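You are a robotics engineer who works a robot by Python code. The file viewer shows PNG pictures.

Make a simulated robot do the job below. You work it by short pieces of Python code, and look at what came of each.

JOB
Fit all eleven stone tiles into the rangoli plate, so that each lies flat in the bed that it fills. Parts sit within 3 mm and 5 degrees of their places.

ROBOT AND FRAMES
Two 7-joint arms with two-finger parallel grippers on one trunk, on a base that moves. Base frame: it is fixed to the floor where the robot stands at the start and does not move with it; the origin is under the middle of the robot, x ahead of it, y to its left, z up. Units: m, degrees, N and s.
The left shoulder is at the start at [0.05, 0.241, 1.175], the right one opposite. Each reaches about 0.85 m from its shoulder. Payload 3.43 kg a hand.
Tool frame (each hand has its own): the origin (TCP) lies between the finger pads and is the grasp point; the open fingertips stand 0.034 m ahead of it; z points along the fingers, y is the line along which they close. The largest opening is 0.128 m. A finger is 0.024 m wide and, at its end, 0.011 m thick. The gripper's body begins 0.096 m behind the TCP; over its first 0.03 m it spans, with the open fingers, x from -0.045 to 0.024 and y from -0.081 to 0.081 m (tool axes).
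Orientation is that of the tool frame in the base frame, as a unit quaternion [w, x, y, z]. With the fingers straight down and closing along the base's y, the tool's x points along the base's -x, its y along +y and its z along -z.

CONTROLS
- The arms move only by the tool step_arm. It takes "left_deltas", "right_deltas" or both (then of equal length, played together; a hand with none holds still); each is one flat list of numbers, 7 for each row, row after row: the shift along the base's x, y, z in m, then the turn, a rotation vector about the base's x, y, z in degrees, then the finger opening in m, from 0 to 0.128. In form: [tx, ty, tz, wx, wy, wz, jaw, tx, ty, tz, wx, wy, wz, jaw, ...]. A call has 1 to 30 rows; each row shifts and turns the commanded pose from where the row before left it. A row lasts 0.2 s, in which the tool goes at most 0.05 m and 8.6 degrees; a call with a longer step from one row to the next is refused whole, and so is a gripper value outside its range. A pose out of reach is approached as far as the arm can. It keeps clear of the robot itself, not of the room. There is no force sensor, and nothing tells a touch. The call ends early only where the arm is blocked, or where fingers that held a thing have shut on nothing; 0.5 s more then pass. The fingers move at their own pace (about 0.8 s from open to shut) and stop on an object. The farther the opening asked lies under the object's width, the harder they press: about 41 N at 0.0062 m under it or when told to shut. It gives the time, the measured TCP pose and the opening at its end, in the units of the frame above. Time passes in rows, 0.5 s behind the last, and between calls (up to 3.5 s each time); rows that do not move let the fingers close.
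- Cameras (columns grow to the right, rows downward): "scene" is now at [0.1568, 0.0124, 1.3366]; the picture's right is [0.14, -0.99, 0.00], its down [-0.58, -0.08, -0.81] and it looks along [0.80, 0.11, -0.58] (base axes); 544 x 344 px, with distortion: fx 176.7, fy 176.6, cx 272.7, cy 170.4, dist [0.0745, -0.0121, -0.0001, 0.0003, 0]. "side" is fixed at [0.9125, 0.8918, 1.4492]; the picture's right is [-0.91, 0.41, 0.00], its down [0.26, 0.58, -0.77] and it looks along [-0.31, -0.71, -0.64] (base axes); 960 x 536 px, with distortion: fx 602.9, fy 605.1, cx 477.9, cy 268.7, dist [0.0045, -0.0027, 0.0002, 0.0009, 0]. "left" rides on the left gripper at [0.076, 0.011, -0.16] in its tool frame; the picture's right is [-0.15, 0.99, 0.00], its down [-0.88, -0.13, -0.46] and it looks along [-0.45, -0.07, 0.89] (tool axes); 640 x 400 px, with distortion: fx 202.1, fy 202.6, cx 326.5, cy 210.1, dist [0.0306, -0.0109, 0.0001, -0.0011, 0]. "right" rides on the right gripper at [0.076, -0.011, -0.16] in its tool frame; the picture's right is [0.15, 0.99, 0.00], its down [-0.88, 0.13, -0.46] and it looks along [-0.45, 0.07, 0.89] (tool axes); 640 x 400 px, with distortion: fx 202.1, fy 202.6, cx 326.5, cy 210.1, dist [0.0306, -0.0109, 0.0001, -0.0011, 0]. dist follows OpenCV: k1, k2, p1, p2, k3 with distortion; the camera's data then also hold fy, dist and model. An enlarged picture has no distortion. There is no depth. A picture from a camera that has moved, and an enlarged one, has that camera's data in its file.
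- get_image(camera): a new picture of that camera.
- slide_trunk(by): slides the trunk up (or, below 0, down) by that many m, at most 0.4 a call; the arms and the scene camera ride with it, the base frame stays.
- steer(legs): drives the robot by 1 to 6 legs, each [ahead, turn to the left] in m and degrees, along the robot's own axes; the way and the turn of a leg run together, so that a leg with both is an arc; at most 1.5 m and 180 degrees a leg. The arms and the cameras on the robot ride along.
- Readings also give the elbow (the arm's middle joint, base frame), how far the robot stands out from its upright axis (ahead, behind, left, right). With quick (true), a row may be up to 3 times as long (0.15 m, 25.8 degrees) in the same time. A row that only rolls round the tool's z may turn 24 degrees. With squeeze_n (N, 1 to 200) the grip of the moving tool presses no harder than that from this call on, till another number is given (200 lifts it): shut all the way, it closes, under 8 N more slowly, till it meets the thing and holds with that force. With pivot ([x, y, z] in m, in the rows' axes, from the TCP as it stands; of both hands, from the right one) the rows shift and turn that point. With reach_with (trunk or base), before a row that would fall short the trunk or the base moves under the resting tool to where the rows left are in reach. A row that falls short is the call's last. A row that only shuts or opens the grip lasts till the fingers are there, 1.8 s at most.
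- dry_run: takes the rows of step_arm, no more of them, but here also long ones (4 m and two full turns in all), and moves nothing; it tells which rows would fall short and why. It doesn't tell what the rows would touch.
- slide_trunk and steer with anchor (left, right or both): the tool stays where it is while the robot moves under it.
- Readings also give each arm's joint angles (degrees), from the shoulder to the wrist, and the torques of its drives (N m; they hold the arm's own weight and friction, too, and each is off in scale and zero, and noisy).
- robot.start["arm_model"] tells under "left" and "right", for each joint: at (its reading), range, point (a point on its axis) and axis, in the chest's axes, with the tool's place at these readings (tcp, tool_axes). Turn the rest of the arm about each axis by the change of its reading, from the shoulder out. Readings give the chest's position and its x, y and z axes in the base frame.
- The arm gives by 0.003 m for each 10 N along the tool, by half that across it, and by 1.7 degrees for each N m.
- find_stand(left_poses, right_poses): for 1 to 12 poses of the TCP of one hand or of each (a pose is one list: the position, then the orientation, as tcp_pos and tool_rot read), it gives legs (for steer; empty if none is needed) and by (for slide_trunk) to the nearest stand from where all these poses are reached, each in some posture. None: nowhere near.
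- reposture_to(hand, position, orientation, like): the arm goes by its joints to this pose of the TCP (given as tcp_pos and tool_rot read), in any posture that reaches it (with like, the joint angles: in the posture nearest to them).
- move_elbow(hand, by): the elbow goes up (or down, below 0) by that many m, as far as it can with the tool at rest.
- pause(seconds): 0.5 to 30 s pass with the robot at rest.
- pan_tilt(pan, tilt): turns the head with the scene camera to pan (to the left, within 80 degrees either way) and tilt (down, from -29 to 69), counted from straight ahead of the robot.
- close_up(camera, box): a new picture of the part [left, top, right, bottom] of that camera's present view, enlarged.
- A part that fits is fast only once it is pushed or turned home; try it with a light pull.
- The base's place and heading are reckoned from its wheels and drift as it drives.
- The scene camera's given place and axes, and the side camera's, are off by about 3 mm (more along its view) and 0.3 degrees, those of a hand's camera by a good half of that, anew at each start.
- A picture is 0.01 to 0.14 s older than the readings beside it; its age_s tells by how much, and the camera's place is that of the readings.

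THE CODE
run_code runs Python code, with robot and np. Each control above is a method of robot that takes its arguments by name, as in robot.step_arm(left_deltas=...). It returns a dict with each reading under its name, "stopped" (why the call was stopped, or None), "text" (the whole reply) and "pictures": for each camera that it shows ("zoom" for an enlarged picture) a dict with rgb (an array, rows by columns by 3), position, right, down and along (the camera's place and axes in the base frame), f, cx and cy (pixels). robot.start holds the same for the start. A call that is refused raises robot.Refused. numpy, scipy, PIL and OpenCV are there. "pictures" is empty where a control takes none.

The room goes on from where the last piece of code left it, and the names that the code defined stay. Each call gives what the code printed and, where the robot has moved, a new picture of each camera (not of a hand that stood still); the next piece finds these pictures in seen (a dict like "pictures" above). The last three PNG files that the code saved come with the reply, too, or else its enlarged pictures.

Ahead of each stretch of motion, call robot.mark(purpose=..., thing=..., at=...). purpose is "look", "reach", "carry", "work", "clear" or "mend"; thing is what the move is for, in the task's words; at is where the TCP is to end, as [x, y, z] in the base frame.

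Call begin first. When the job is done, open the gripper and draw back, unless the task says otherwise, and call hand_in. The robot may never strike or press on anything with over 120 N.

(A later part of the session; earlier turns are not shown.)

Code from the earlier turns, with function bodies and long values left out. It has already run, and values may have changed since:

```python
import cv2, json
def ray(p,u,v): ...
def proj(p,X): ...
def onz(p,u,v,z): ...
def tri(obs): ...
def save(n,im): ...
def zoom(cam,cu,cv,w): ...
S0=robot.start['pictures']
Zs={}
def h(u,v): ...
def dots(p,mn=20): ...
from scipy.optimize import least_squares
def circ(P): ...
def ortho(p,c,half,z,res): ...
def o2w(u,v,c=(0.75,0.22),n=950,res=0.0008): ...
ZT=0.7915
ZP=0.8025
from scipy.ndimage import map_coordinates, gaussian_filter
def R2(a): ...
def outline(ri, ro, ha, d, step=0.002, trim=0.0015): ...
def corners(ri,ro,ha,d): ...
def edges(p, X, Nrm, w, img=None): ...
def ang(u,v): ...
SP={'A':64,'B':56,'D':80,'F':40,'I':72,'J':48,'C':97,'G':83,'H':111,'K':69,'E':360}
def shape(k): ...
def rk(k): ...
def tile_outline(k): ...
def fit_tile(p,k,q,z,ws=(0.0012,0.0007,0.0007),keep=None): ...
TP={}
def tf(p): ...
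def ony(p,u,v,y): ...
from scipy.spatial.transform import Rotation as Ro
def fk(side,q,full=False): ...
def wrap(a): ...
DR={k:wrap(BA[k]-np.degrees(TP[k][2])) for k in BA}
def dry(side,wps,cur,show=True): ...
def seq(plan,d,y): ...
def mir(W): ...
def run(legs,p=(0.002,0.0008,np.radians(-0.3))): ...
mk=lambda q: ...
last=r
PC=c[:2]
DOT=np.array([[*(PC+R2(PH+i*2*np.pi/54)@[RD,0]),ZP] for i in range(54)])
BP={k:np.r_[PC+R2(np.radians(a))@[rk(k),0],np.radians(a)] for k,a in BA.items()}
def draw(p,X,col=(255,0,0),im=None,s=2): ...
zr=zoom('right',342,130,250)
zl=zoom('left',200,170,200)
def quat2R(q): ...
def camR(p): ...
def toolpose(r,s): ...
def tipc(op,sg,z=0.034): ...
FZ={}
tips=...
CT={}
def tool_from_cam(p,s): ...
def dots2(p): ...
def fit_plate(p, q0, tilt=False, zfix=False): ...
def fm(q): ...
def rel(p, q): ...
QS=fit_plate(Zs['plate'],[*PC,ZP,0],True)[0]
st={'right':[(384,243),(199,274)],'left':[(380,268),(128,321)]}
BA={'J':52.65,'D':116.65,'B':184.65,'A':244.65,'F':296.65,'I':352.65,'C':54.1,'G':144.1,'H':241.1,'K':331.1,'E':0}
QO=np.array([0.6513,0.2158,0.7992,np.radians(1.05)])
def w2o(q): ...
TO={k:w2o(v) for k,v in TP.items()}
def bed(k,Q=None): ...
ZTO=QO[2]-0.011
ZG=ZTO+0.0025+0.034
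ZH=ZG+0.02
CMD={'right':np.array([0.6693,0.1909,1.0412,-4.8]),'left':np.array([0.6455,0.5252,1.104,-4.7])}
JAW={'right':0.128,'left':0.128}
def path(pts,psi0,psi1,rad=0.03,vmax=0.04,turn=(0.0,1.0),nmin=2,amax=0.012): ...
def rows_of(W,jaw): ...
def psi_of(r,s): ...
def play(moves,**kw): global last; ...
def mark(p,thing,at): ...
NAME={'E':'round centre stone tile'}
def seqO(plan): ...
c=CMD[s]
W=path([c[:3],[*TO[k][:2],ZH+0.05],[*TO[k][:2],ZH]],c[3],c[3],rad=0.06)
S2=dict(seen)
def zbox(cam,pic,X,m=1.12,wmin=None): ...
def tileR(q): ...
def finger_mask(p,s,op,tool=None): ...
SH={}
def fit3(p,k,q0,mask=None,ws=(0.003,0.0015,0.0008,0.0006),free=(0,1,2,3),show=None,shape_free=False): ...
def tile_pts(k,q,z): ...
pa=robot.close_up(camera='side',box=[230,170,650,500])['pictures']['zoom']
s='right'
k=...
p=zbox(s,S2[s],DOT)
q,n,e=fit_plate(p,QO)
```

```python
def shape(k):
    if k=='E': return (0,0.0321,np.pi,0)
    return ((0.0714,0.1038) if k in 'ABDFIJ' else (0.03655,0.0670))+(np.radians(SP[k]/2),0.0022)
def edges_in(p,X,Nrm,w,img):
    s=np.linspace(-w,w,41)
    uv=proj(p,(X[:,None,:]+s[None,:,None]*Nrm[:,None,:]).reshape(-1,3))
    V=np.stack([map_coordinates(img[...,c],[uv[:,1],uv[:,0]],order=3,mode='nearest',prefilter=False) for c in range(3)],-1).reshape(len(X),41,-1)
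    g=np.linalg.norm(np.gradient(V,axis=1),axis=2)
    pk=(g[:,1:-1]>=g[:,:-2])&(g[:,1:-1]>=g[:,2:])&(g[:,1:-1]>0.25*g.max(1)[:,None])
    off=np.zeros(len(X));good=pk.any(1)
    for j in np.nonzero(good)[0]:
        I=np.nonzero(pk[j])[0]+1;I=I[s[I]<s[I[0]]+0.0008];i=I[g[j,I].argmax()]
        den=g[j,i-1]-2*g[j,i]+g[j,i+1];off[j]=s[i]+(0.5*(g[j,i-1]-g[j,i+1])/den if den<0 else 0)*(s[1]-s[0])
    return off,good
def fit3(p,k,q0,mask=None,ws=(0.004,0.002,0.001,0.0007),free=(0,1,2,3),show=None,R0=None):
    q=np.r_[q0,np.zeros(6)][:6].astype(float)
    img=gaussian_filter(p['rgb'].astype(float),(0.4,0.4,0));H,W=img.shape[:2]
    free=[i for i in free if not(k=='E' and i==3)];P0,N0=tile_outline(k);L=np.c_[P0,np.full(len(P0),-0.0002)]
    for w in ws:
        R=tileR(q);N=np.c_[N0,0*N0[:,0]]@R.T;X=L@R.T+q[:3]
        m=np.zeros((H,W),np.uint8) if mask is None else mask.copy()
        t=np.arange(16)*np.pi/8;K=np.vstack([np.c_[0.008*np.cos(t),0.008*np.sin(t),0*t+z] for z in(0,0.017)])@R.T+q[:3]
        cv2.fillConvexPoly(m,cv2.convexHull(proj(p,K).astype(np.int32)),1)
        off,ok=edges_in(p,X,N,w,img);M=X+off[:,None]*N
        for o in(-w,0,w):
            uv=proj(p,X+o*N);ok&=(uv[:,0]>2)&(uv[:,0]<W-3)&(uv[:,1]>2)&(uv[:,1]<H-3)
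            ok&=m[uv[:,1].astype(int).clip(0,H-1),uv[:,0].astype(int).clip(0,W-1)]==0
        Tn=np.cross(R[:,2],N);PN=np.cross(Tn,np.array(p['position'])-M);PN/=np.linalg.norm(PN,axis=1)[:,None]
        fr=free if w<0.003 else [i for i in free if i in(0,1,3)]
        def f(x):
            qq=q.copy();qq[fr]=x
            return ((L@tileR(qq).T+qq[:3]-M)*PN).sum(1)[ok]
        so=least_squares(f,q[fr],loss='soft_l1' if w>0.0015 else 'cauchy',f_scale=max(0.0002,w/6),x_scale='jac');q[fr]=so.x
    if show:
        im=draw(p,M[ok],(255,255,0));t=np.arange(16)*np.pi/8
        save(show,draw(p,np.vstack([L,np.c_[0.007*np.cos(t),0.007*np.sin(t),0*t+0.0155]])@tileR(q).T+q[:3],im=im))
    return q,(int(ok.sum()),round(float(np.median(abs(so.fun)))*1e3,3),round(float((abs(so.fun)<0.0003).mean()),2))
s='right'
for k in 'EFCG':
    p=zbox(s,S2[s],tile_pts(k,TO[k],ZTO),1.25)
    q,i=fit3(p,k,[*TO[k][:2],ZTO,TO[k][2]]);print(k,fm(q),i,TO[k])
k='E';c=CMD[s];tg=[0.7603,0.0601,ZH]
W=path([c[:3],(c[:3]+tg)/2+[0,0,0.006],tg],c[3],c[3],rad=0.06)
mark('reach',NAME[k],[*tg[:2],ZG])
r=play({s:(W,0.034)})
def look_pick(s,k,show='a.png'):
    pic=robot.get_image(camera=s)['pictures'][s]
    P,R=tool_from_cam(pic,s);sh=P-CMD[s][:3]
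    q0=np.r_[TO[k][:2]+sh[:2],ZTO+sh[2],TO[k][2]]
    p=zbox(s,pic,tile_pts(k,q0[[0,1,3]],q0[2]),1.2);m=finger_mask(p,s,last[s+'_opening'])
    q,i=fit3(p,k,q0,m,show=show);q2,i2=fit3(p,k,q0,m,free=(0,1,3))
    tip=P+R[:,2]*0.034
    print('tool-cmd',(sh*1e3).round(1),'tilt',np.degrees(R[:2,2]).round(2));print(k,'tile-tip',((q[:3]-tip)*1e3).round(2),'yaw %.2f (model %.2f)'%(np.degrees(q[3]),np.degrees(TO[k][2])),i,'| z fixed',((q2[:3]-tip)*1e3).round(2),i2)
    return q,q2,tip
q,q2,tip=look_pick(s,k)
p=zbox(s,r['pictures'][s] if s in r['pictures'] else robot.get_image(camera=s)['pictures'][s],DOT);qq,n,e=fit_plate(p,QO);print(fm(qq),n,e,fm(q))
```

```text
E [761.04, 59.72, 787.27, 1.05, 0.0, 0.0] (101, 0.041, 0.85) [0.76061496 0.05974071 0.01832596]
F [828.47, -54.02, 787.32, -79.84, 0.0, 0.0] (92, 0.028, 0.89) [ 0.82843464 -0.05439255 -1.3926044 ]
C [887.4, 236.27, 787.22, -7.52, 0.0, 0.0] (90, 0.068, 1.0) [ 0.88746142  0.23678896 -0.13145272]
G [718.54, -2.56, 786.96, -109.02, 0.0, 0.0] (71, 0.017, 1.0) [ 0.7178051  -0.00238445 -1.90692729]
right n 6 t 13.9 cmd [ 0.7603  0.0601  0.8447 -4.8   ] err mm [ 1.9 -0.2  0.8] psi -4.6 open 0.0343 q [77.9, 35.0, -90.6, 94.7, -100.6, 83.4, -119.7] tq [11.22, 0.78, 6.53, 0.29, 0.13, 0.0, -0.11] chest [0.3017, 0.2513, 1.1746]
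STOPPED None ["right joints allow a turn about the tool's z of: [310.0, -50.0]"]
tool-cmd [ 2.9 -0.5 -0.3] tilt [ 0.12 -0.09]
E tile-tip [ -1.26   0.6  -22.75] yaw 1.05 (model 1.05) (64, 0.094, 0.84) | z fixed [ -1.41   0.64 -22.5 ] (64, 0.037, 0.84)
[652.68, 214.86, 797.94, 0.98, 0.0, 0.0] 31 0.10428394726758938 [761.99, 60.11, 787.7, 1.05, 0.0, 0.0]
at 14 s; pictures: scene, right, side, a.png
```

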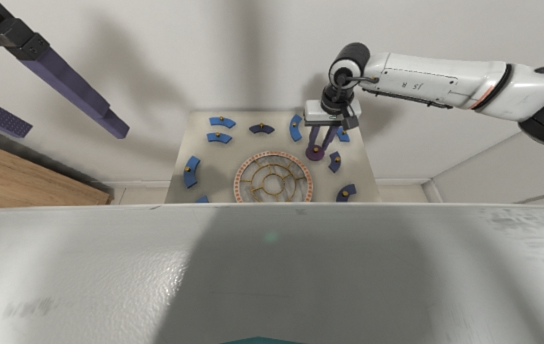

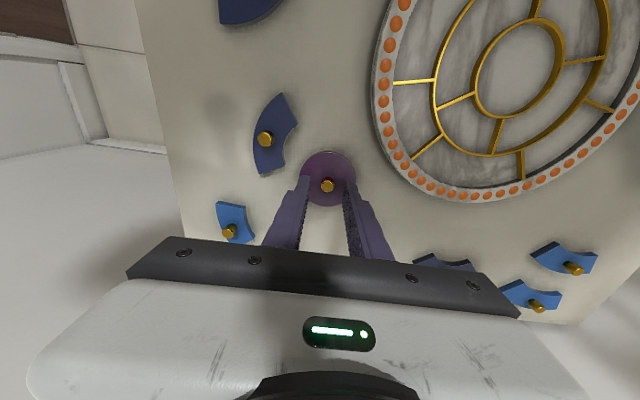

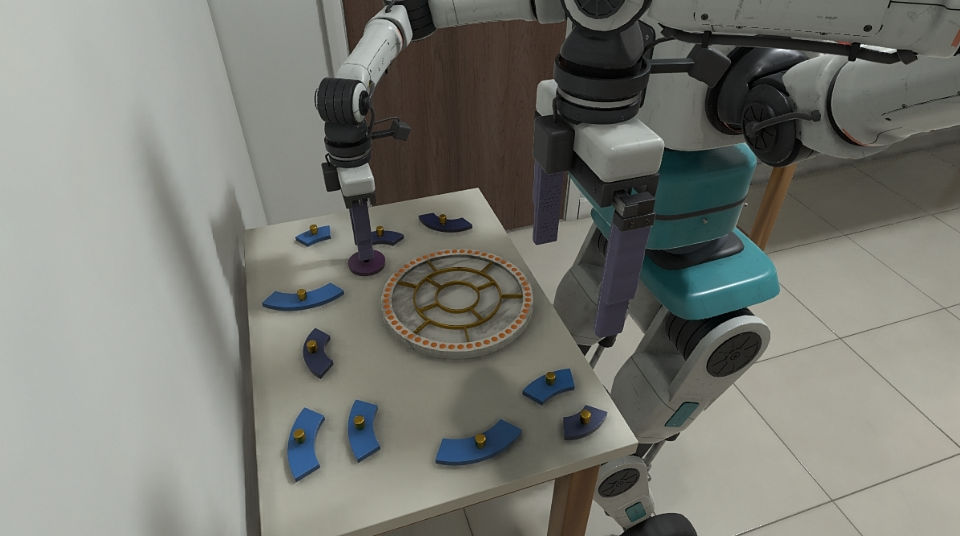

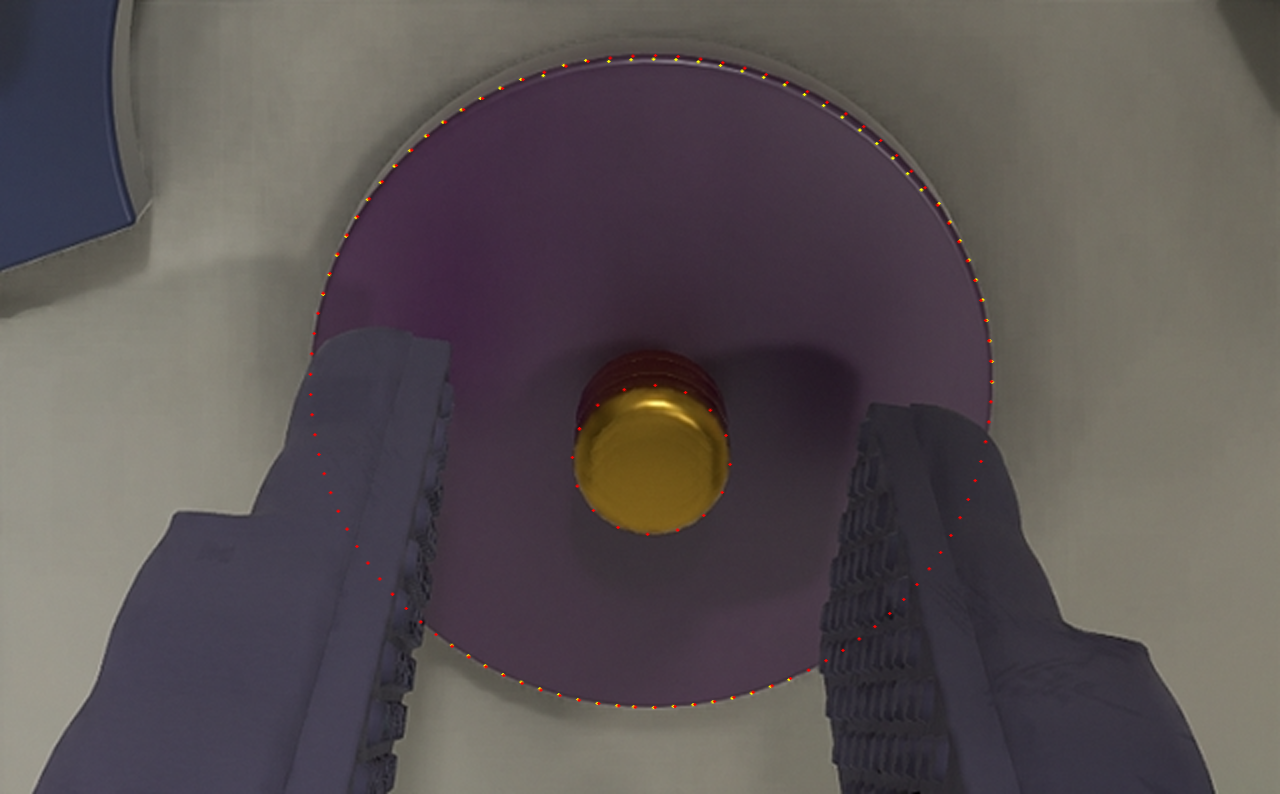

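```python
def play(moves,**kw):
    global last
    n=max(len(W)-1 for W,j in moves.values());args={}
    for s,(W,j) in moves.items():
        j=np.broadcast_to(j,len(W)-1);pad=n-(len(W)-1)
        args[s+'_deltas']=rows_of(np.vstack([W]+[W[-1:]]*pad),np.r_[j,[j[-1]]*pad])
    last=r=robot.step_arm(**args,**kw)
    for s,(W,j) in moves.items():
        CMD[s]=W[-1].copy();JAW[s]=float(np.atleast_1d(j)[-1])
        print(s,'n',n,'t',r['time'],'cmd',CMD[s].round(4).tolist(),'err',((np.array(r[s+'_tcp_pos'])-CMD[s][:3])*1e3).round(1),'psi %.1f'%psi_of(r,s),'open',r[s+'_opening'],'q',np.round(r[s+'_joint angles']).astype(int).tolist(),'tq',np.round(r[s+'_joint torques'],1).tolist())
    extra=[l for l in r['text'].split('\n') if l.split(':')[0] not in robot.start and 'allow a turn' not in l]
    if r['stopped'] or extra: print('NOTE',r['stopped'],extra)
    if r['stopped'] or any(np.linalg.norm(np.array(r[s+'_tcp_pos'])-CMD[s][:3])>0.008 for s in moves): raise RuntimeError('stopped or off course')
    return r
def grasp(s,k,d):
    c=CMD[s];e=c+[d[0],d[1],d[2]+0.0027,0]
    W=np.array([c,c+(e-c)*[0.8,0.8,0.3,0],c+(e-c)*[1,1,0.75,0],e,e,e])
    mark('reach',NAME[k],e)
    r=play({s:(W,[0.034]*4+[0.0])},squeeze_n=40)
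    assert 0.009<r[s+'_opening']<0.0155,'grip'
ZB=ZG+0.012   # TCP height with the tile on the bed's floor
def carry(s,k,dpsi,zc=0.872,via=None):
    c=CMD[s];b=bed(k)[:2]+OFF[s];zt=c[2]+0.012+0.007+0.005
    W=path([c[:3],[*c[:2],zc]]+([via] if via is not None else [])+[[*b,zc],[*b,zt]],c[3],c[3]+dpsi,rad=0.025,turn=(0.12,0.9))
    mark('carry',NAME[k],[*b,c[2]+0.012])
    return play({s:(W,0.0)})
def look_place(s,k,yaw0=None):
    pic=robot.get_image(camera=s)['pictures'][s]
    P,R=tool_from_cam(pic,s);sh=P-CMD[s][:3];tip=P+R[:,2]*0.034
    pp=zbox(s,pic,DOT,1.1);Q,n,e=fit_plate(pp,QO);Qt,_,et=fit_plate(pp,QO,True)
    print('plate',fm(Q[:4]),n,round(e,2),'tilt',fm(Qt)[4:],'tool-cmd',(sh*1e3).round(1),'hand tilt',np.degrees(R[:2,2]).round(2))
    B=bed(k,Q);q0=np.r_[tip-[0,0,0.0027],B[2] if yaw0 is None else yaw0]
    p=zbox(s,pic,tile_pts(k,q0[[0,1,3]],q0[2]),1.25);m=finger_mask(p,s,last[s+'_opening'])
    out={}
    for nm,fr in(('zfix',(0,1,3)),('zfree',(0,1,2,3)),('all',(0,1,2,3,4,5))):
        q,i=fit3(p,k,q0,m,free=fr,show='a.png' if nm=='zfree' else None)
        out[nm]=np.r_[B[:2]-q[:2],Q[2]+0.001-q[2],wrap(np.degrees(B[2]-q[3]))]
        print(nm,'tile-tip',((q[:3]-tip)*1e3).round(2),'tilt',np.degrees(q[4:]).round(1),i,'-> move',(out[nm]*[1e3,1e3,1e3,1]).round(2))
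    return out
OFF={'right':np.array([-0.0012,0.0]),'left':np.zeros(2)}
grasp(s,k,q[:3]-tip)
carry(s,k,0,zc=0.865)
out=look_place(s,k)
save('b.png',zbox('side',S0['side'],tile_pts(k,BP[k],0.81))['rgb'])
```

```text
right n 5 t 15.5 cmd [0.759, 0.0607, 0.8247, -4.8] err [ 1.6 -0.3  1.4] psi -4.6 open 0.0126 q [76, 35, -92, 94, -102, 81, -120] tq [11.1, 0.6, 6.6, 0.9, 0.1, -0.0, -0.1]
right n 10 t 17.9 cmd [0.6501, 0.2158, 0.8487, -4.8] err [0.3 0.4 0.6] psi -4.6 open 0.0126 q [77, 16, -94, 108, -104, 87, -87] tq [10.2, 0.0, 6.4, 1.6, -0.0, -0.1, -0.0]
plate [651.71, 215.57, 796.44, 1.06] 42 0.1 tilt [0.18, 0.09] tool-cmd [ 1.5  0.4 -1. ] hand tilt [-0.01 -0.01]
zfix tile-tip [ 0.99 -0.51 -2.7 ] tilt [0. 0.] (60, 0.177, 0.7) -> move [ -0.86  -0.14 -13.53   0.  ]
zfree tile-tip [ 0.81 -0.48 -2.04] tilt [0. 0.] (60, 0.207, 0.83) -> move [ -0.68  -0.18 -14.19   0.  ]
all tile-tip [ 0.38 -0.54 -0.82] tilt [2.7 1.9] (60, 0.104, 0.9) -> move [ -0.25  -0.12 -15.41   0.  ]
at 18 s; pictures: scene, right, side, a.png, b.png
```

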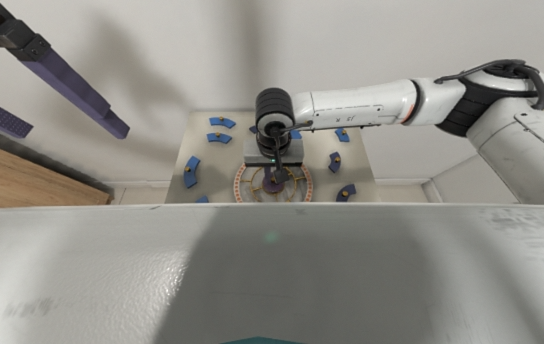

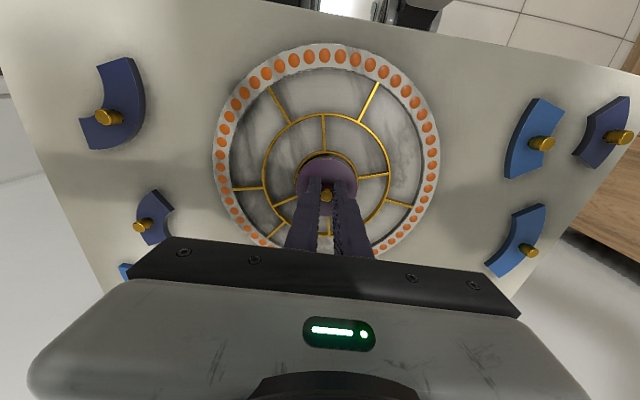

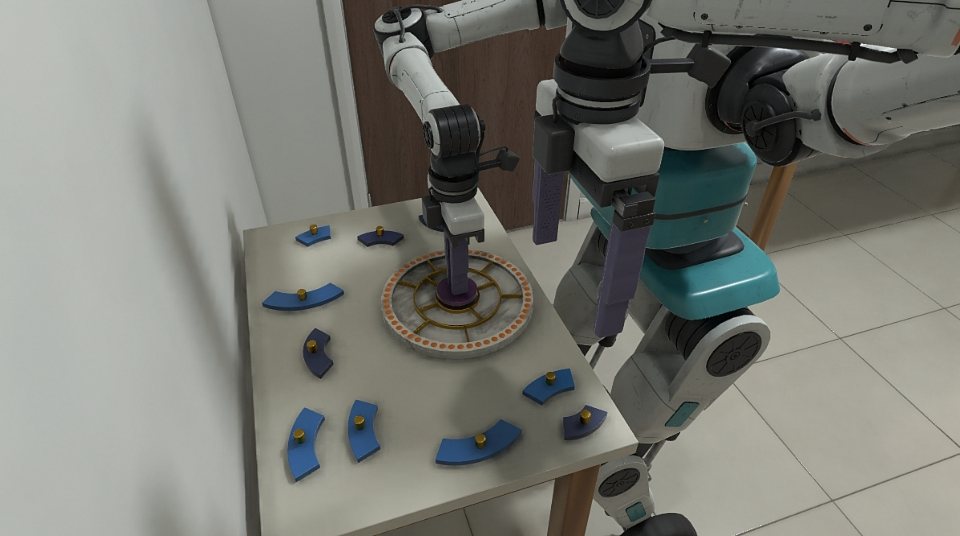

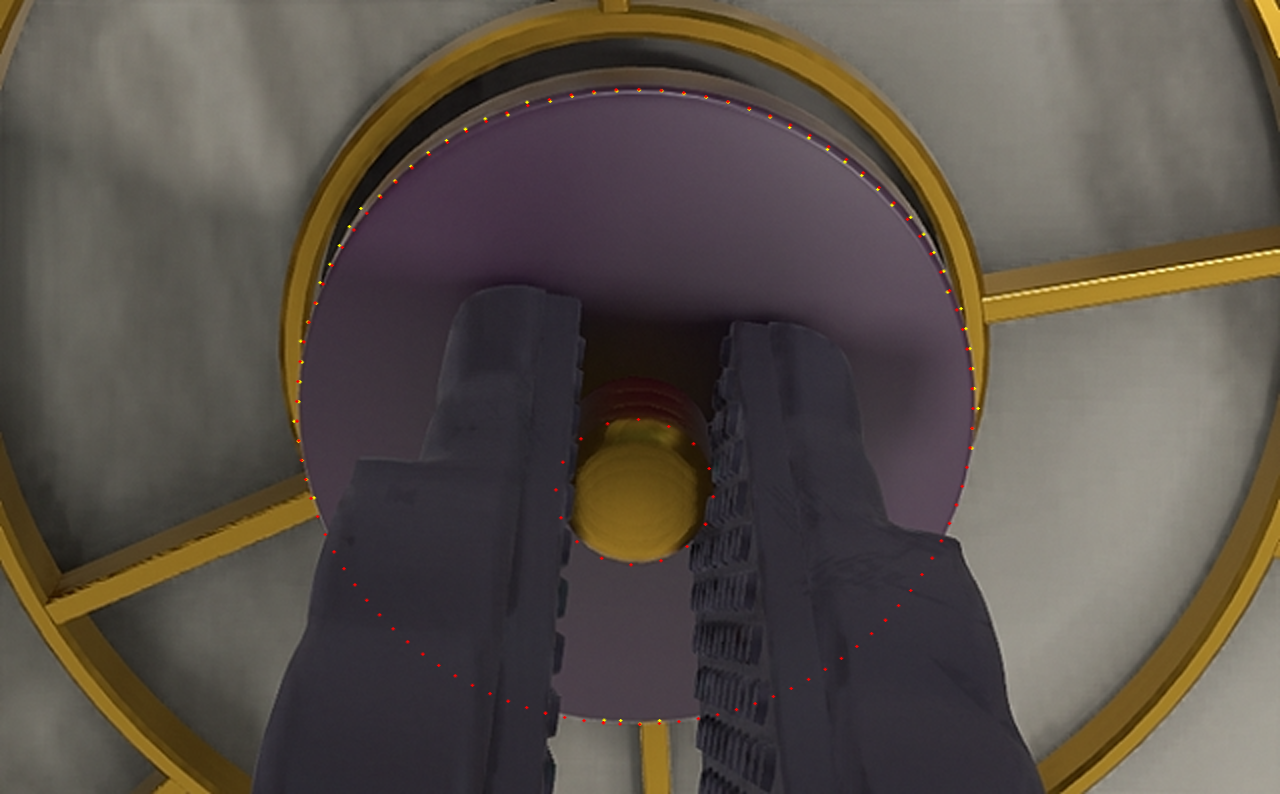

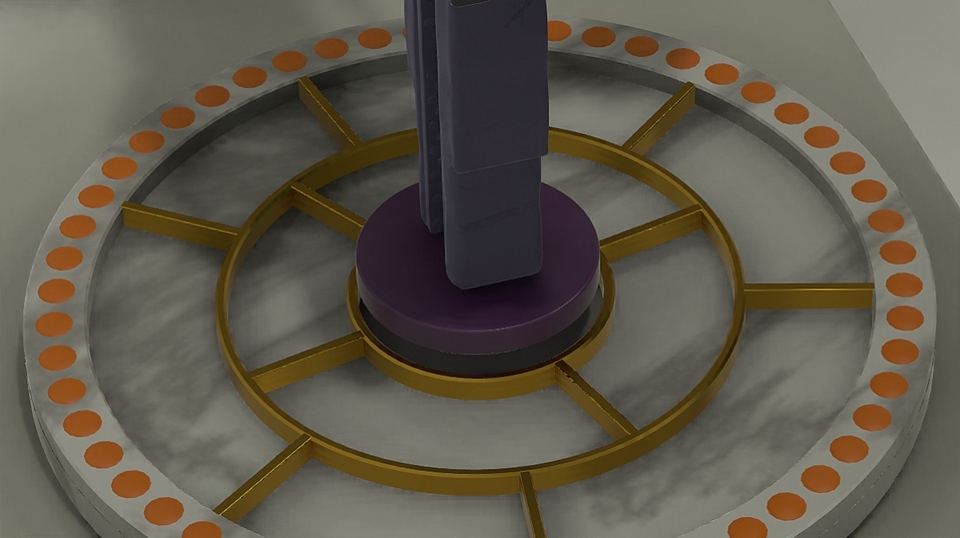

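```python
def side_check(k,dzs,show='b.png',free=(0,1,3)):
    B=bed(k,QS);p=zbox('side',S0['side'],tile_pts(k,B,0.81))
    for dz in dzs:
        q,i=fit3(p,k,[*B[:2],QS[2]+dz,B[2]],free=free,ws=(0.002,0.001,0.0007),show=show)
        print('side dz',round(dz*1e3,1),'bed-tile',((B[:2]-q[:2])*1e3).round(2),'z %.2f'%((q[2]-QS[2])*1e3),'yaw %.2f'%wrap(np.degrees(B[2]-q[3])),i)
    return p
p=side_check('E',(0.0135,0.0145,0.0155),None)
# elevation view of the spoke at 156.65 deg, face toward the camera
a=np.radians(156.65);e=np.array([np.cos(a),np.sin(a),0]);n=np.array([np.sin(a),-np.cos(a),0])
rr=np.arange(0.072,0.104,0.00004);zz=np.arange(0.004,-0.012,-0.00004)
X=QS[:3]+0.001*n+rr[None,:,None]*e+zz[:,None,None]*[0,0,1]
uv=proj(p,X.reshape(-1,3)).astype(np.float32).reshape(len(zz),len(rr),2)
im=cv2.remap(p['rgb'],uv[...,0],uv[...,1],cv2.INTER_CUBIC)
for i in range(0,400,25): im[i,:60 if i==100 else 30]=(255,0,0)
save('a.png',im)
```

```text
side dz 13.5 bed-tile [-0.09  0.83] z 13.50 yaw 0.00 (100, 0.168, 0.85)
side dz 14.5 bed-tile [-0.48 -0.23] z 14.50 yaw 0.00 (100, 0.19, 0.77)
side dz 15.5 bed-tile [-0.76 -1.25] z 15.50 yaw 0.00 (101, 0.19, 0.68)
at 18 s; pictures: a.png
```

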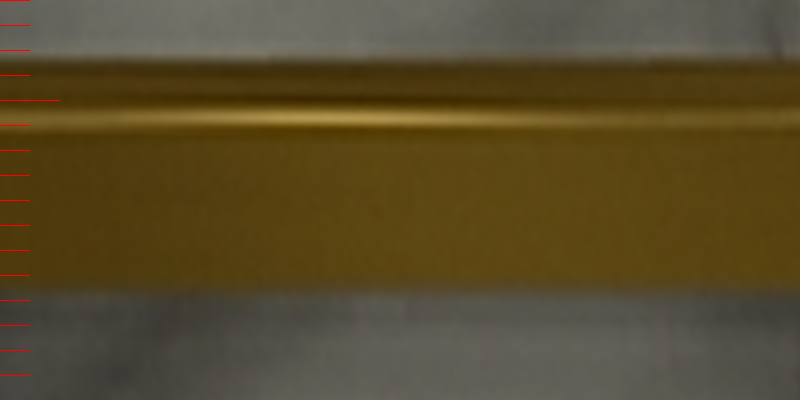

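```python
def lower(s,k,d):
    c=CMD[s];d=np.array(d,float);e=c+d
    W=np.array([c,c+d*[0.8,0.8,0.1,0.8],c+d*[1,1,0.3,1],c+d*[1,1,0.58,1],c+d*[1,1,0.85,1],e])
    mark('carry',NAME[k],e)
    return play({s:(W,0.0)})
def look_place(s,k,yaw0=None,dz=0.0027,modes=('zfix','zfree','all')):
    pic=robot.get_image(camera=s)['pictures'][s]
    P,R=tool_from_cam(pic,s);sh=P-CMD[s][:3];tip=P+R[:,2]*0.034
    pp=zbox(s,pic,DOT,1.1);Q,n,e=fit_plate(pp,QO);Qt,_,et=fit_plate(pp,QO,True)
    print('plate',fm(Q[:4]),n,round(e,2),'tilt',fm(Qt)[4:],'tool-cmd',(sh*1e3).round(1),'hand tilt',np.degrees(R[:2,2]).round(2))
    B=bed(k,Q);q0=np.r_[tip-[0,0,dz],B[2] if yaw0 is None else yaw0]
    p=zbox(s,pic,tile_pts(k,q0[[0,1,3]],q0[2]),1.25);m=finger_mask(p,s,last[s+'_opening'])
    out={'p':p,'Q':Q,'tip':tip,'m':m}
    for nm in modes:
        fr={'zfix':(0,1,3),'zfree':(0,1,2,3),'all':(0,1,2,3,4,5)}[nm]
        q,i=fit3(p,k,q0,m,free=fr,show='a.png' if nm=='zfix' else None)
        out[nm]=np.r_[B[:2]-q[:2],Q[2]+0.0002-q[2],wrap(np.degrees(B[2]-q[3]))]
        print(nm,'tile-tip',((q[:3]-tip)*1e3).round(2),'tilt',np.degrees(q[4:]).round(1),i,'-> move',(out[nm]*[1e3,1e3,1e3,1]).round(2))
    return out
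lower(s,k,[-0.0006,-0.00015,-0.0143,0])
out=look_place(s,k)
p=side_check('E',(0.0002,0.001))
```

```text
right n 5 t 19.2 cmd [0.6495, 0.2156, 0.8344, -4.8] err [-0.6  0.9  3.2] psi -4.7 open 0.0126 q [76, 16, -95, 107, -106, 86, -87] tq [8.0, -1.5, 4.7, 1.4, 0.6, -0.2, -0.1]
plate [651.94, 215.36, 797.18, 1.02] 41 0.07 tilt [0.11, 0.07] tool-cmd [0.9 0.4 1.5] hand tilt [ 0.22 -0.05]
zfix tile-tip [ 1.   -0.71 -2.7 ] tilt [0. 0.] (61, 0.115, 0.84) -> move [ 0.45  0.08 -1.8   0.  ]
zfree tile-tip [ 0.75 -0.82 -1.95] tilt [0. 0.] (60, 0.096, 0.83) -> move [ 0.7   0.18 -2.55  0.  ]
all tile-tip [-0.74 -0.52  2.67] tilt [4.8 3.9] (60, 0.118, 0.87) -> move [ 2.19 -0.11 -7.17  0.  ]
side dz 0.2 bed-tile [1.42 1.5 ] z 0.20 yaw 0.00 (98, 0.221, 0.65)
side dz 1.0 bed-tile [1.31 1.02] z 1.00 yaw 0.00 (99, 0.143, 0.79)
at 19 s; pictures: scene, right, side, a.png, b.png
```

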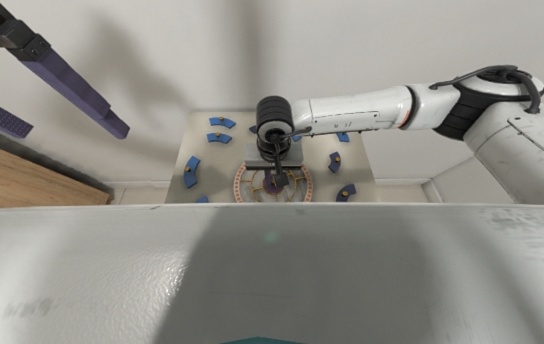

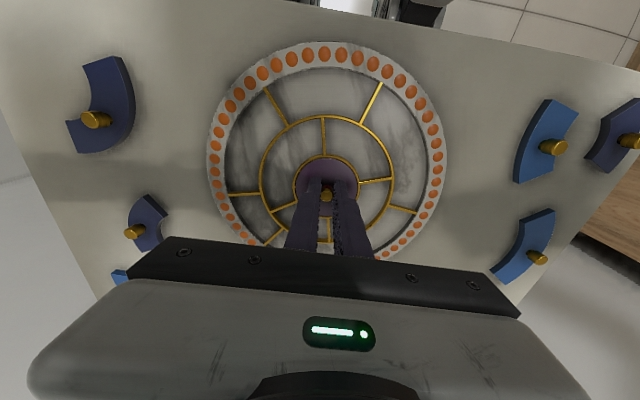

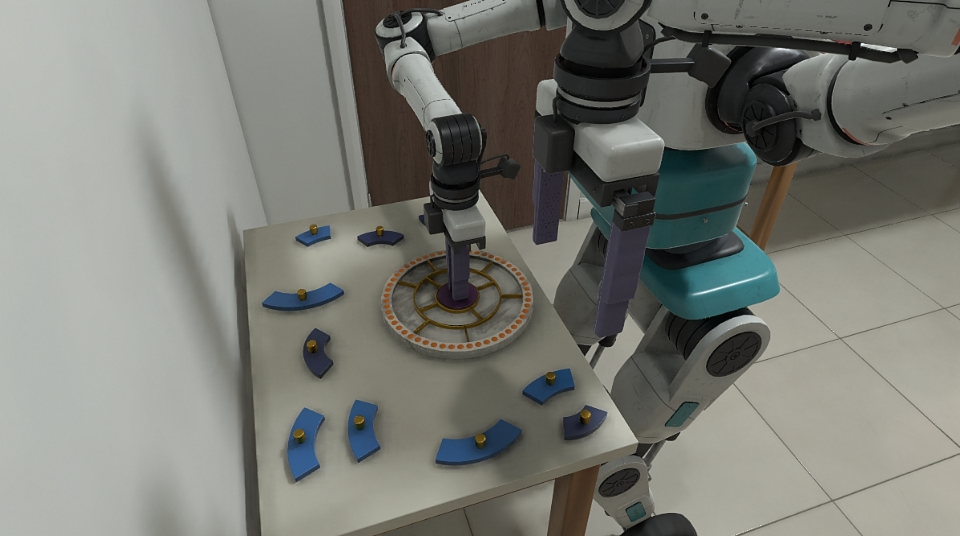

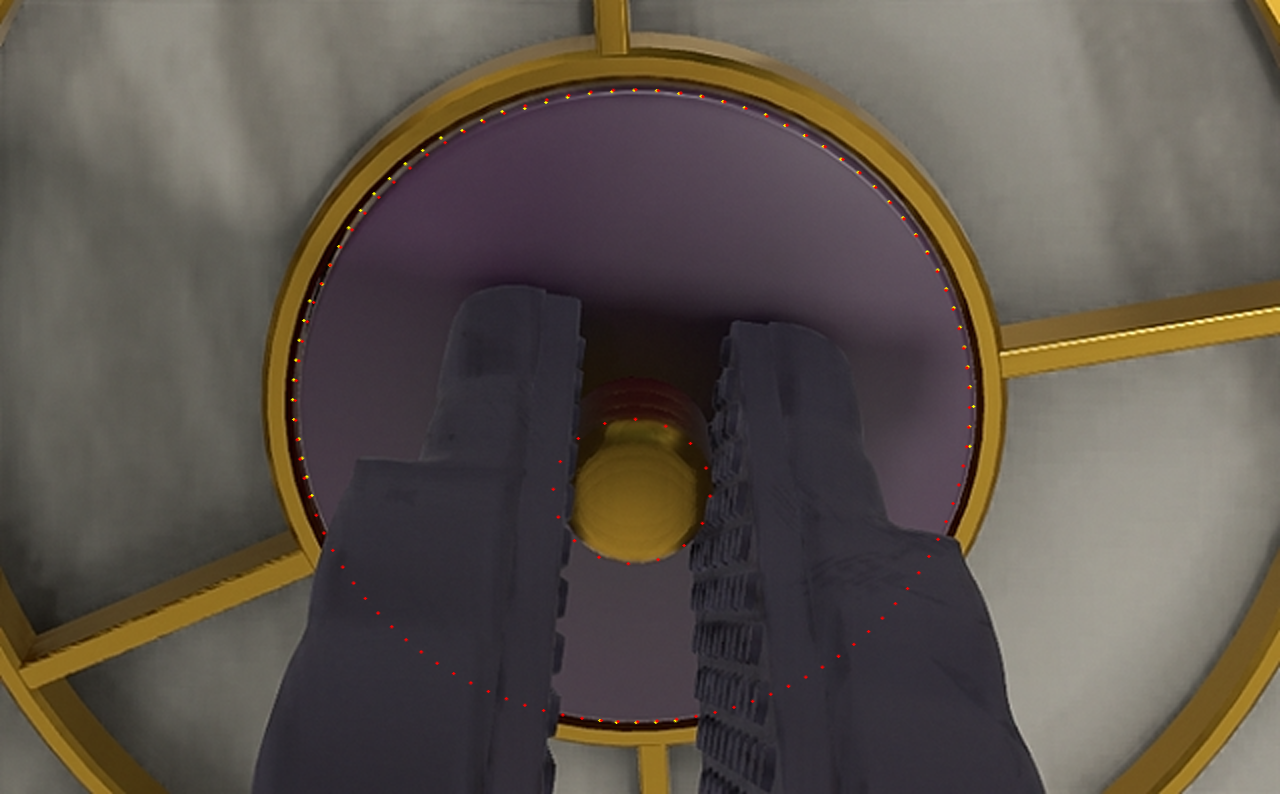

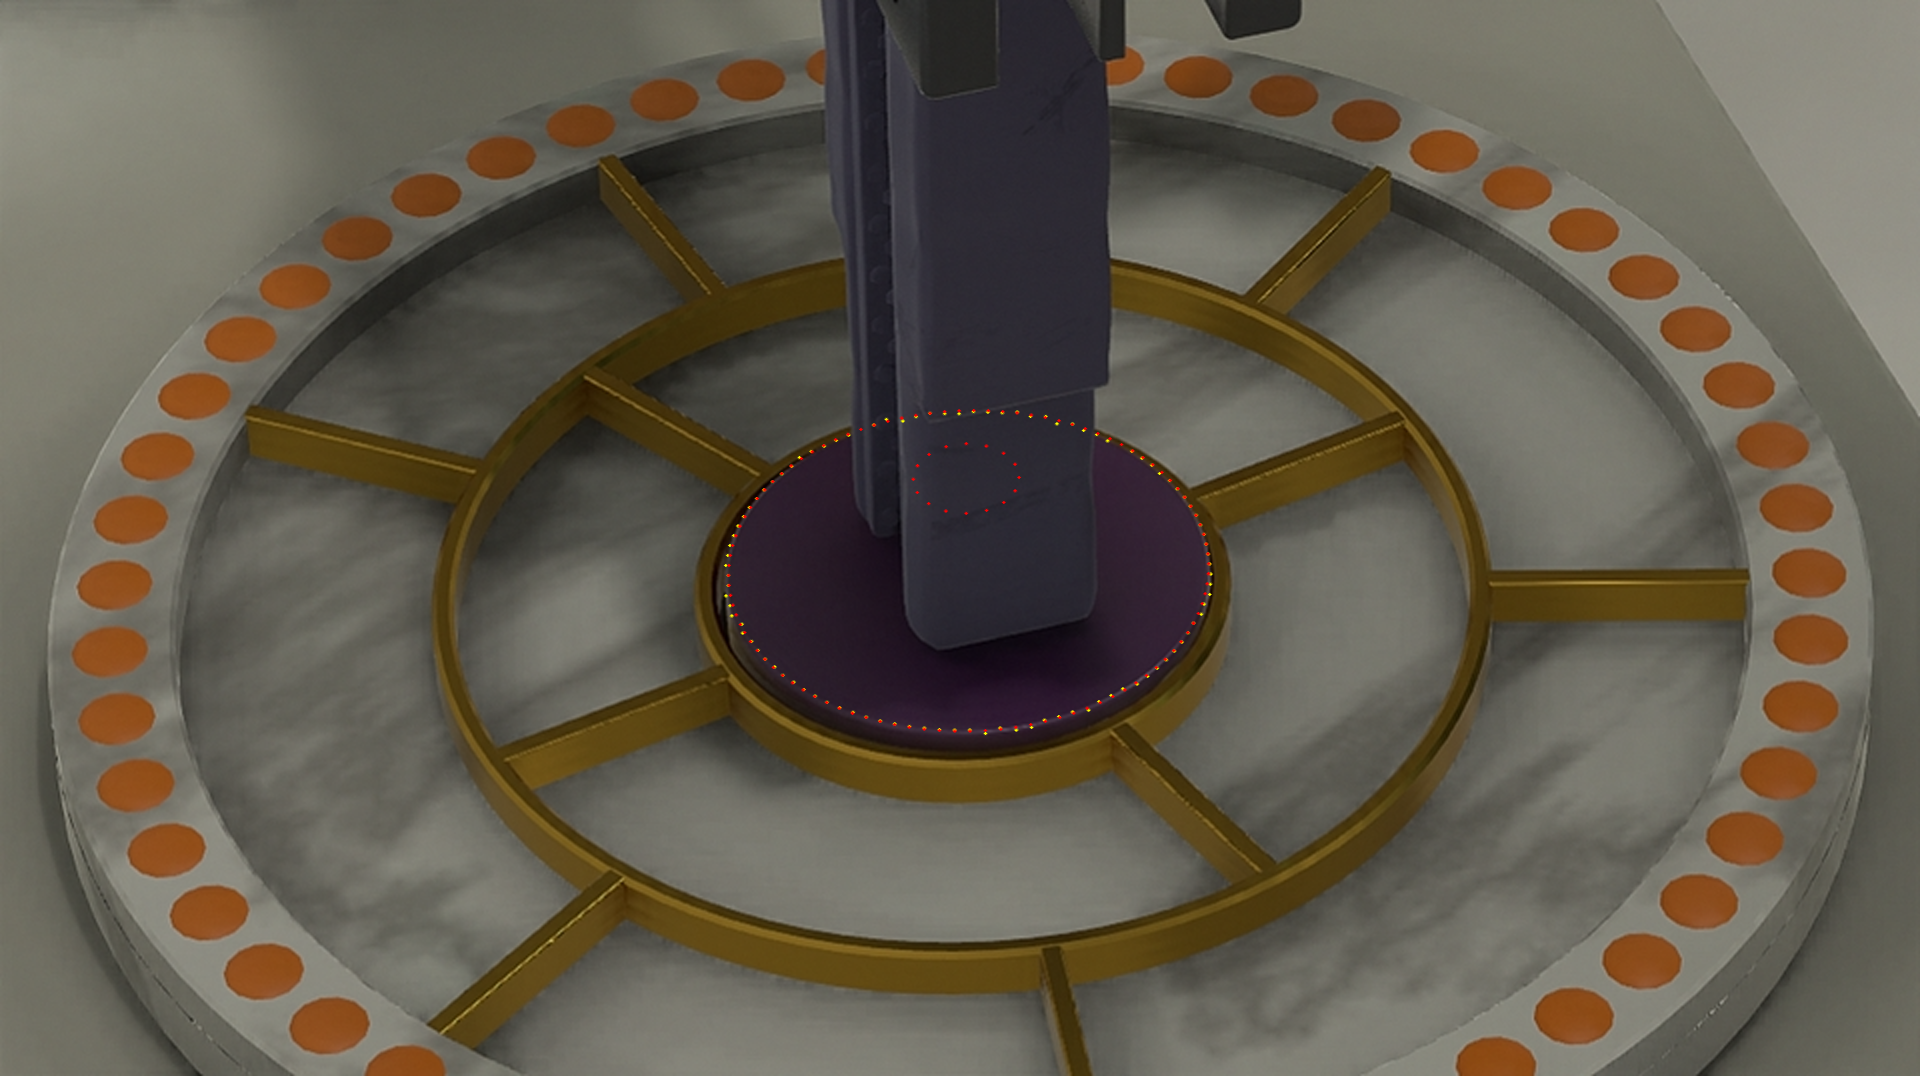

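```python
ims=[]
for kk,sg in(('F',1),('C',1),('J',1),('G',1)):
    q,i=fit3(Zs[kk],kk,[*TP[kk][:2],ZT,TP[kk][2]],free=(0,1,3));print(kk,fm(q),i)
    C=(corners(*shape(kk))-[rk(kk),0])@R2(q[3]).T+q[:2];a,b=C[0],C[1]
    e=np.r_[(b-a)/np.linalg.norm(b-a),0];rr=np.arange(-0.002,0.035,0.00004);zz=np.arange(0.002,-0.012,-0.00004)
    X=np.r_[a,ZT]+rr[None,:,None]*e+zz[:,None,None]*[0,0,1]
    uv=proj(Zs[kk],X.reshape(-1,3)).astype(np.float32).reshape(len(zz),len(rr),2)
    im=cv2.remap(Zs[kk]['rgb'],uv[...,0],uv[...,1],cv2.INTER_CUBIC)
    for j in range(0,350,25): im[j,:90 if j in(50,250) else 60]=(255,0,0)
    ims.append(im)
save('a.png',np.vstack(ims[:3]))
```

```text
F [822.69, -52.36, 791.5, -80.97, 0.0, 0.0] (86, 0.035, 0.9)
C [887.0, 237.69, 791.5, -8.72, 0.0, 0.0] (97, 0.036, 0.95)
J [598.19, 431.43, 791.5, -84.34, 0.0, 0.0] (89, 0.09, 1.0)
G [713.06, 1.65, 791.5, -110.31, 0.0, 0.0] (89, 0.069, 0.87)
at 19 s; pictures: a.png
```

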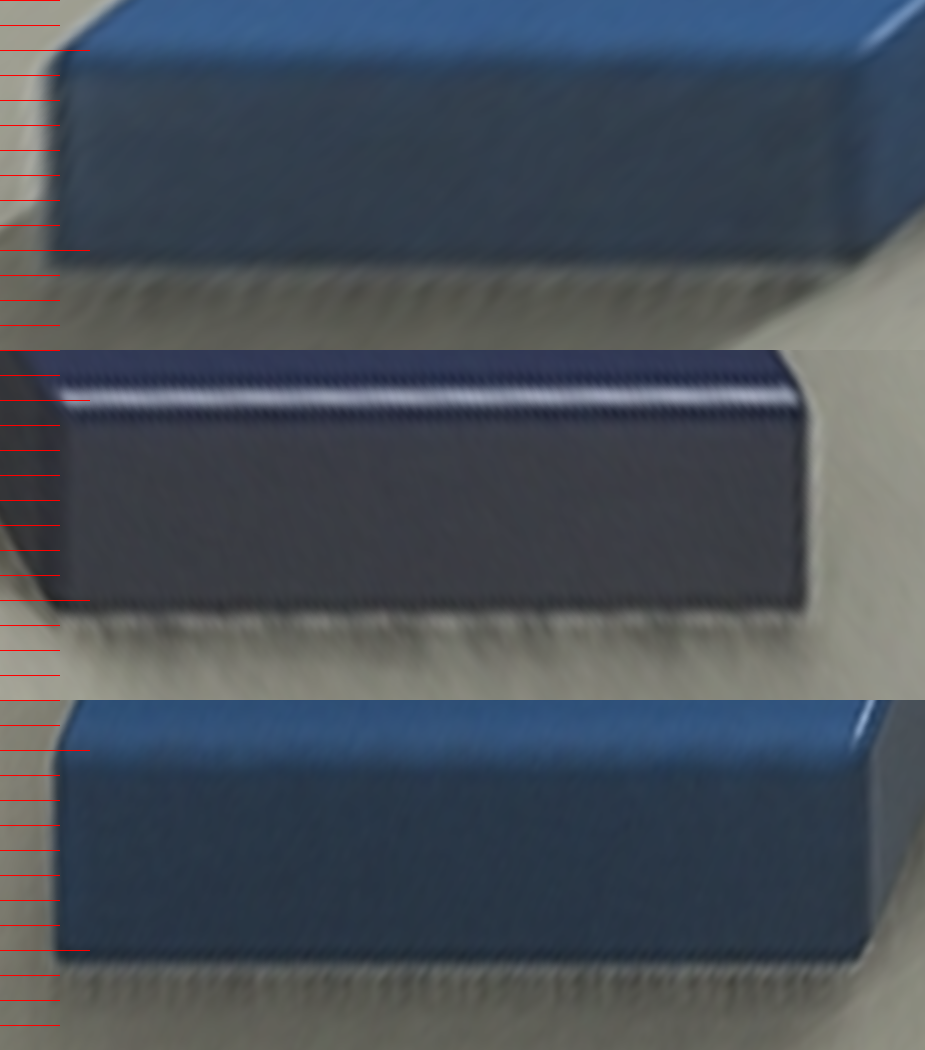

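```python
ZSEAT=0.0016
def release_reach(s,k,k2,psi,zc=0.868):
    c=CMD[s].copy();tg=np.r_[TO[k2][:2]+OFF[s],ZH]
    mark('clear',NAME[k],c)
    play({s:(np.array([c,c]),0.022)})
    W=path([c[:3],[*c[:2],zc],[*tg[:2],zc],tg],c[3],psi,rad=0.018,turn=(0.2,0.9))
    j=np.where(np.arange(1,len(W))>np.argmax(W[:,2]>c[2]+0.016),0.034,0.022)
    mark('reach',NAME[k2],[*tg[:2],ZG])
    return play({s:(W,j)})
def look_pick(s,k,show='a.png'):
    pic=robot.get_image(camera=s)['pictures'][s]
    P,R=tool_from_cam(pic,s);sh=P-CMD[s][:3]
    q0=np.r_[TO[k][:2]+sh[:2]+OFF[s],ZTO+sh[2],TO[k][2]]
    p=zbox(s,pic,tile_pts(k,q0[[0,1,3]],q0[2]),1.2);m=finger_mask(p,s,last[s+'_opening'])
    q,i=fit3(p,k,q0,m);q2,i2=fit3(p,k,q0,m,free=(0,1,3))
    tip=P+R[:,2]*0.034
    if show: save(show,draw(p,tile_pts(k,q2[[0,1,3]],q2[2]),s=1))
    print('tool-cmd',(sh*1e3).round(1),'tilt',np.degrees(R[:2,2]).round(2));print(k,'tile-tip',((q[:3]-tip)*1e3).round(2),'yaw %.2f (model %.2f)'%(np.degrees(q[3]),np.degrees(TO[k][2])),i,'| z fixed',((q2[:3]-tip)*1e3).round(2),'%.2f'%np.degrees(q2[3]),i2)
    return q,q2,tip,i2
def seat_check(k,show='b.png'):
    B=bed(k,QS);p=zbox('side',S0['side'],tile_pts(k,B,0.804))
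    q,i=fit3(p,k,[*B[:2],QS[2]+ZSEAT,B[2]],free=(0,1,3),ws=(0.002,0.001,0.0007))
    print('seat',k,'tile-bed',((q[:2]-B[:2])*1e3).round(2),'yaw %.2f'%wrap(np.degrees(q[3]-B[2])),i)
    if show: save(show,p['rgb'])
release_reach('right','E','F',-4.8)
seat_check('E')
q,q2,tip,i=look_pick('right','F')
```

```text
right n 1 t 20.0 cmd [0.6495, 0.2156, 0.8344, -4.8] err [-1.2 -0.3  0.6] psi -4.7 open 0.0215 q [75, 16, -95, 108, -106, 86, -87] tq [9.6, -0.9, 6.0, 1.3, 0.0, 0.0, -0.1]
right n 16 t 23.7 cmd [0.8272, -0.0544, 0.8447, -4.8] err [-0.7 -1.6 -0.5] psi -4.6 open 0.0344 q [79, 39, -89, 75, -97, 82, -144] tq [12.1, 1.2, 6.0, 0.1, -0.1, -0.1, -0.0]
seat E tile-bed [-0.78  0.02] yaw 0.00 (101, 0.09, 0.88)
tool-cmd [-0.2 -0.8 -2.8] tilt [ 0.06 -0.09]
F tile-tip [  2.19   0.27 -21.96] yaw -79.99 (model -79.79) (79, 0.062, 0.91) | z fixed [  2.42   0.27 -22.5 ] -79.98 (79, 0.098, 1.0)
at 24 s; pictures: scene, right, side, b.png, a.png
```

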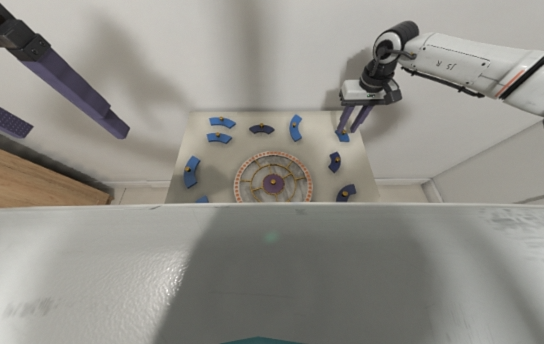

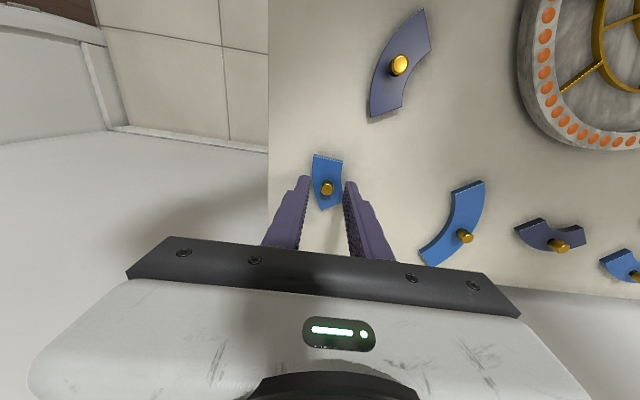

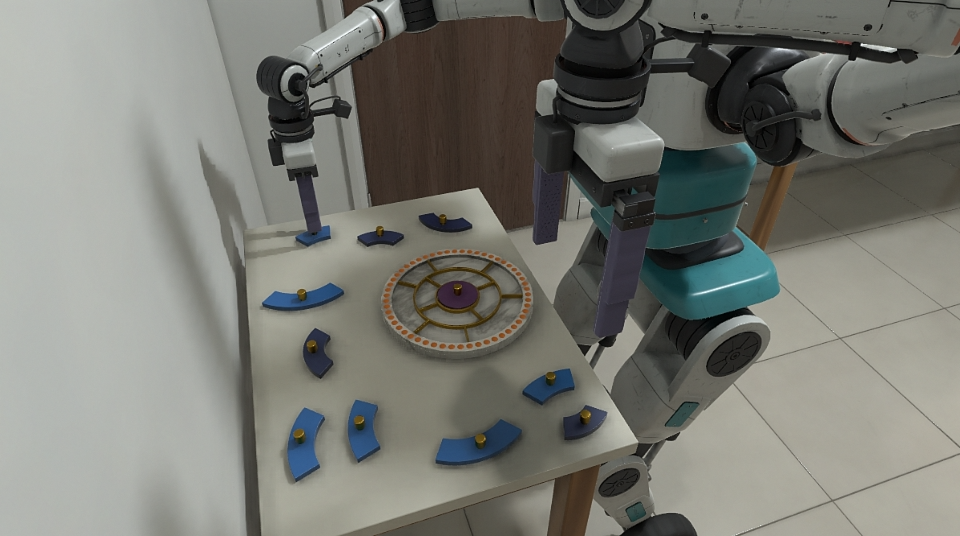

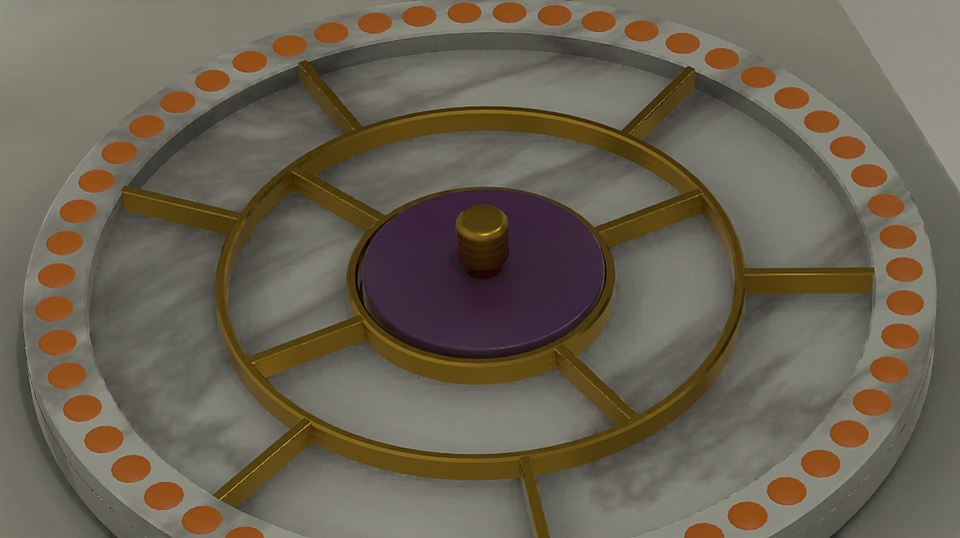

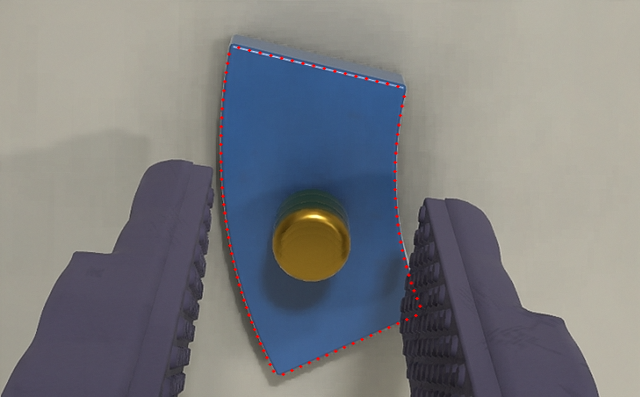

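```python
def need(k,yaw,near=None):
    d=wrap(np.degrees(bed(k)[2]-yaw))
    return d if near is None else near+wrap(d-near)
s,k='right','F'
grasp(s,k,(q[:3]+q2[:3])/2-tip)
OFF['right']=np.array([-0.0006,0.0])
carry(s,k,need(k,q2[3]),zc=0.868)
out=look_place(s,k)
print(out['zfix'][2]+0.0014)
p=side_check(k,(-out['zfix'][2]+0.0002,),None);save('b.png',p['rgb'])
```

```text
right n 5 t 25.3 cmd [0.8295, -0.0541, 0.8252, -4.8] err [-1.1  0.2 -0.8] psi -4.7 open 0.0124 q [77, 38, -90, 73, -98, 80, -144] tq [12.6, 0.8, 6.0, 0.3, 0.0, -0.1, -0.1]
right n 12 t 28.1 cmd [0.6914, 0.1382, 0.8492, 12.878] err [-1.1 -1.1 -0.3] psi 12.7 open 0.0124 q [78, 29, -93, 108, -103, 85, -117] tq [10.1, 0.7, 6.5, 1.0, -0.0, -0.1, -0.0]
plate [652.25, 215.94, 795.93, 1.0] 43 0.08 tilt [0.1, 0.18] tool-cmd [ 0.1  0.3 -3. ] hand tilt [ 0.07 -0.12]
zfix tile-tip [ 1.26  0.1  -2.7 ] tilt [0. 0.] (37, 0.113, 1.0) -> move [  0.05  -0.21 -13.38  -0.13]
zfree tile-tip [ 1.05 -0.23 -1.65] tilt [0. 0.] (38, 0.079, 0.92) -> move [  0.26   0.13 -14.43   0.3 ]
all tile-tip [ 0.76 -0.15 -0.98] tilt [-0.6  1. ] (38, 0.042, 0.97) -> move [  0.55   0.04 -15.1   -0.09]
-0.011979831307024137
side dz 13.6 bed-tile [1.22 1.49] z 13.58 yaw 0.03 (83, 0.163, 0.82)
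at 28 s; pictures: scene, right, side, a.png, b.png
```

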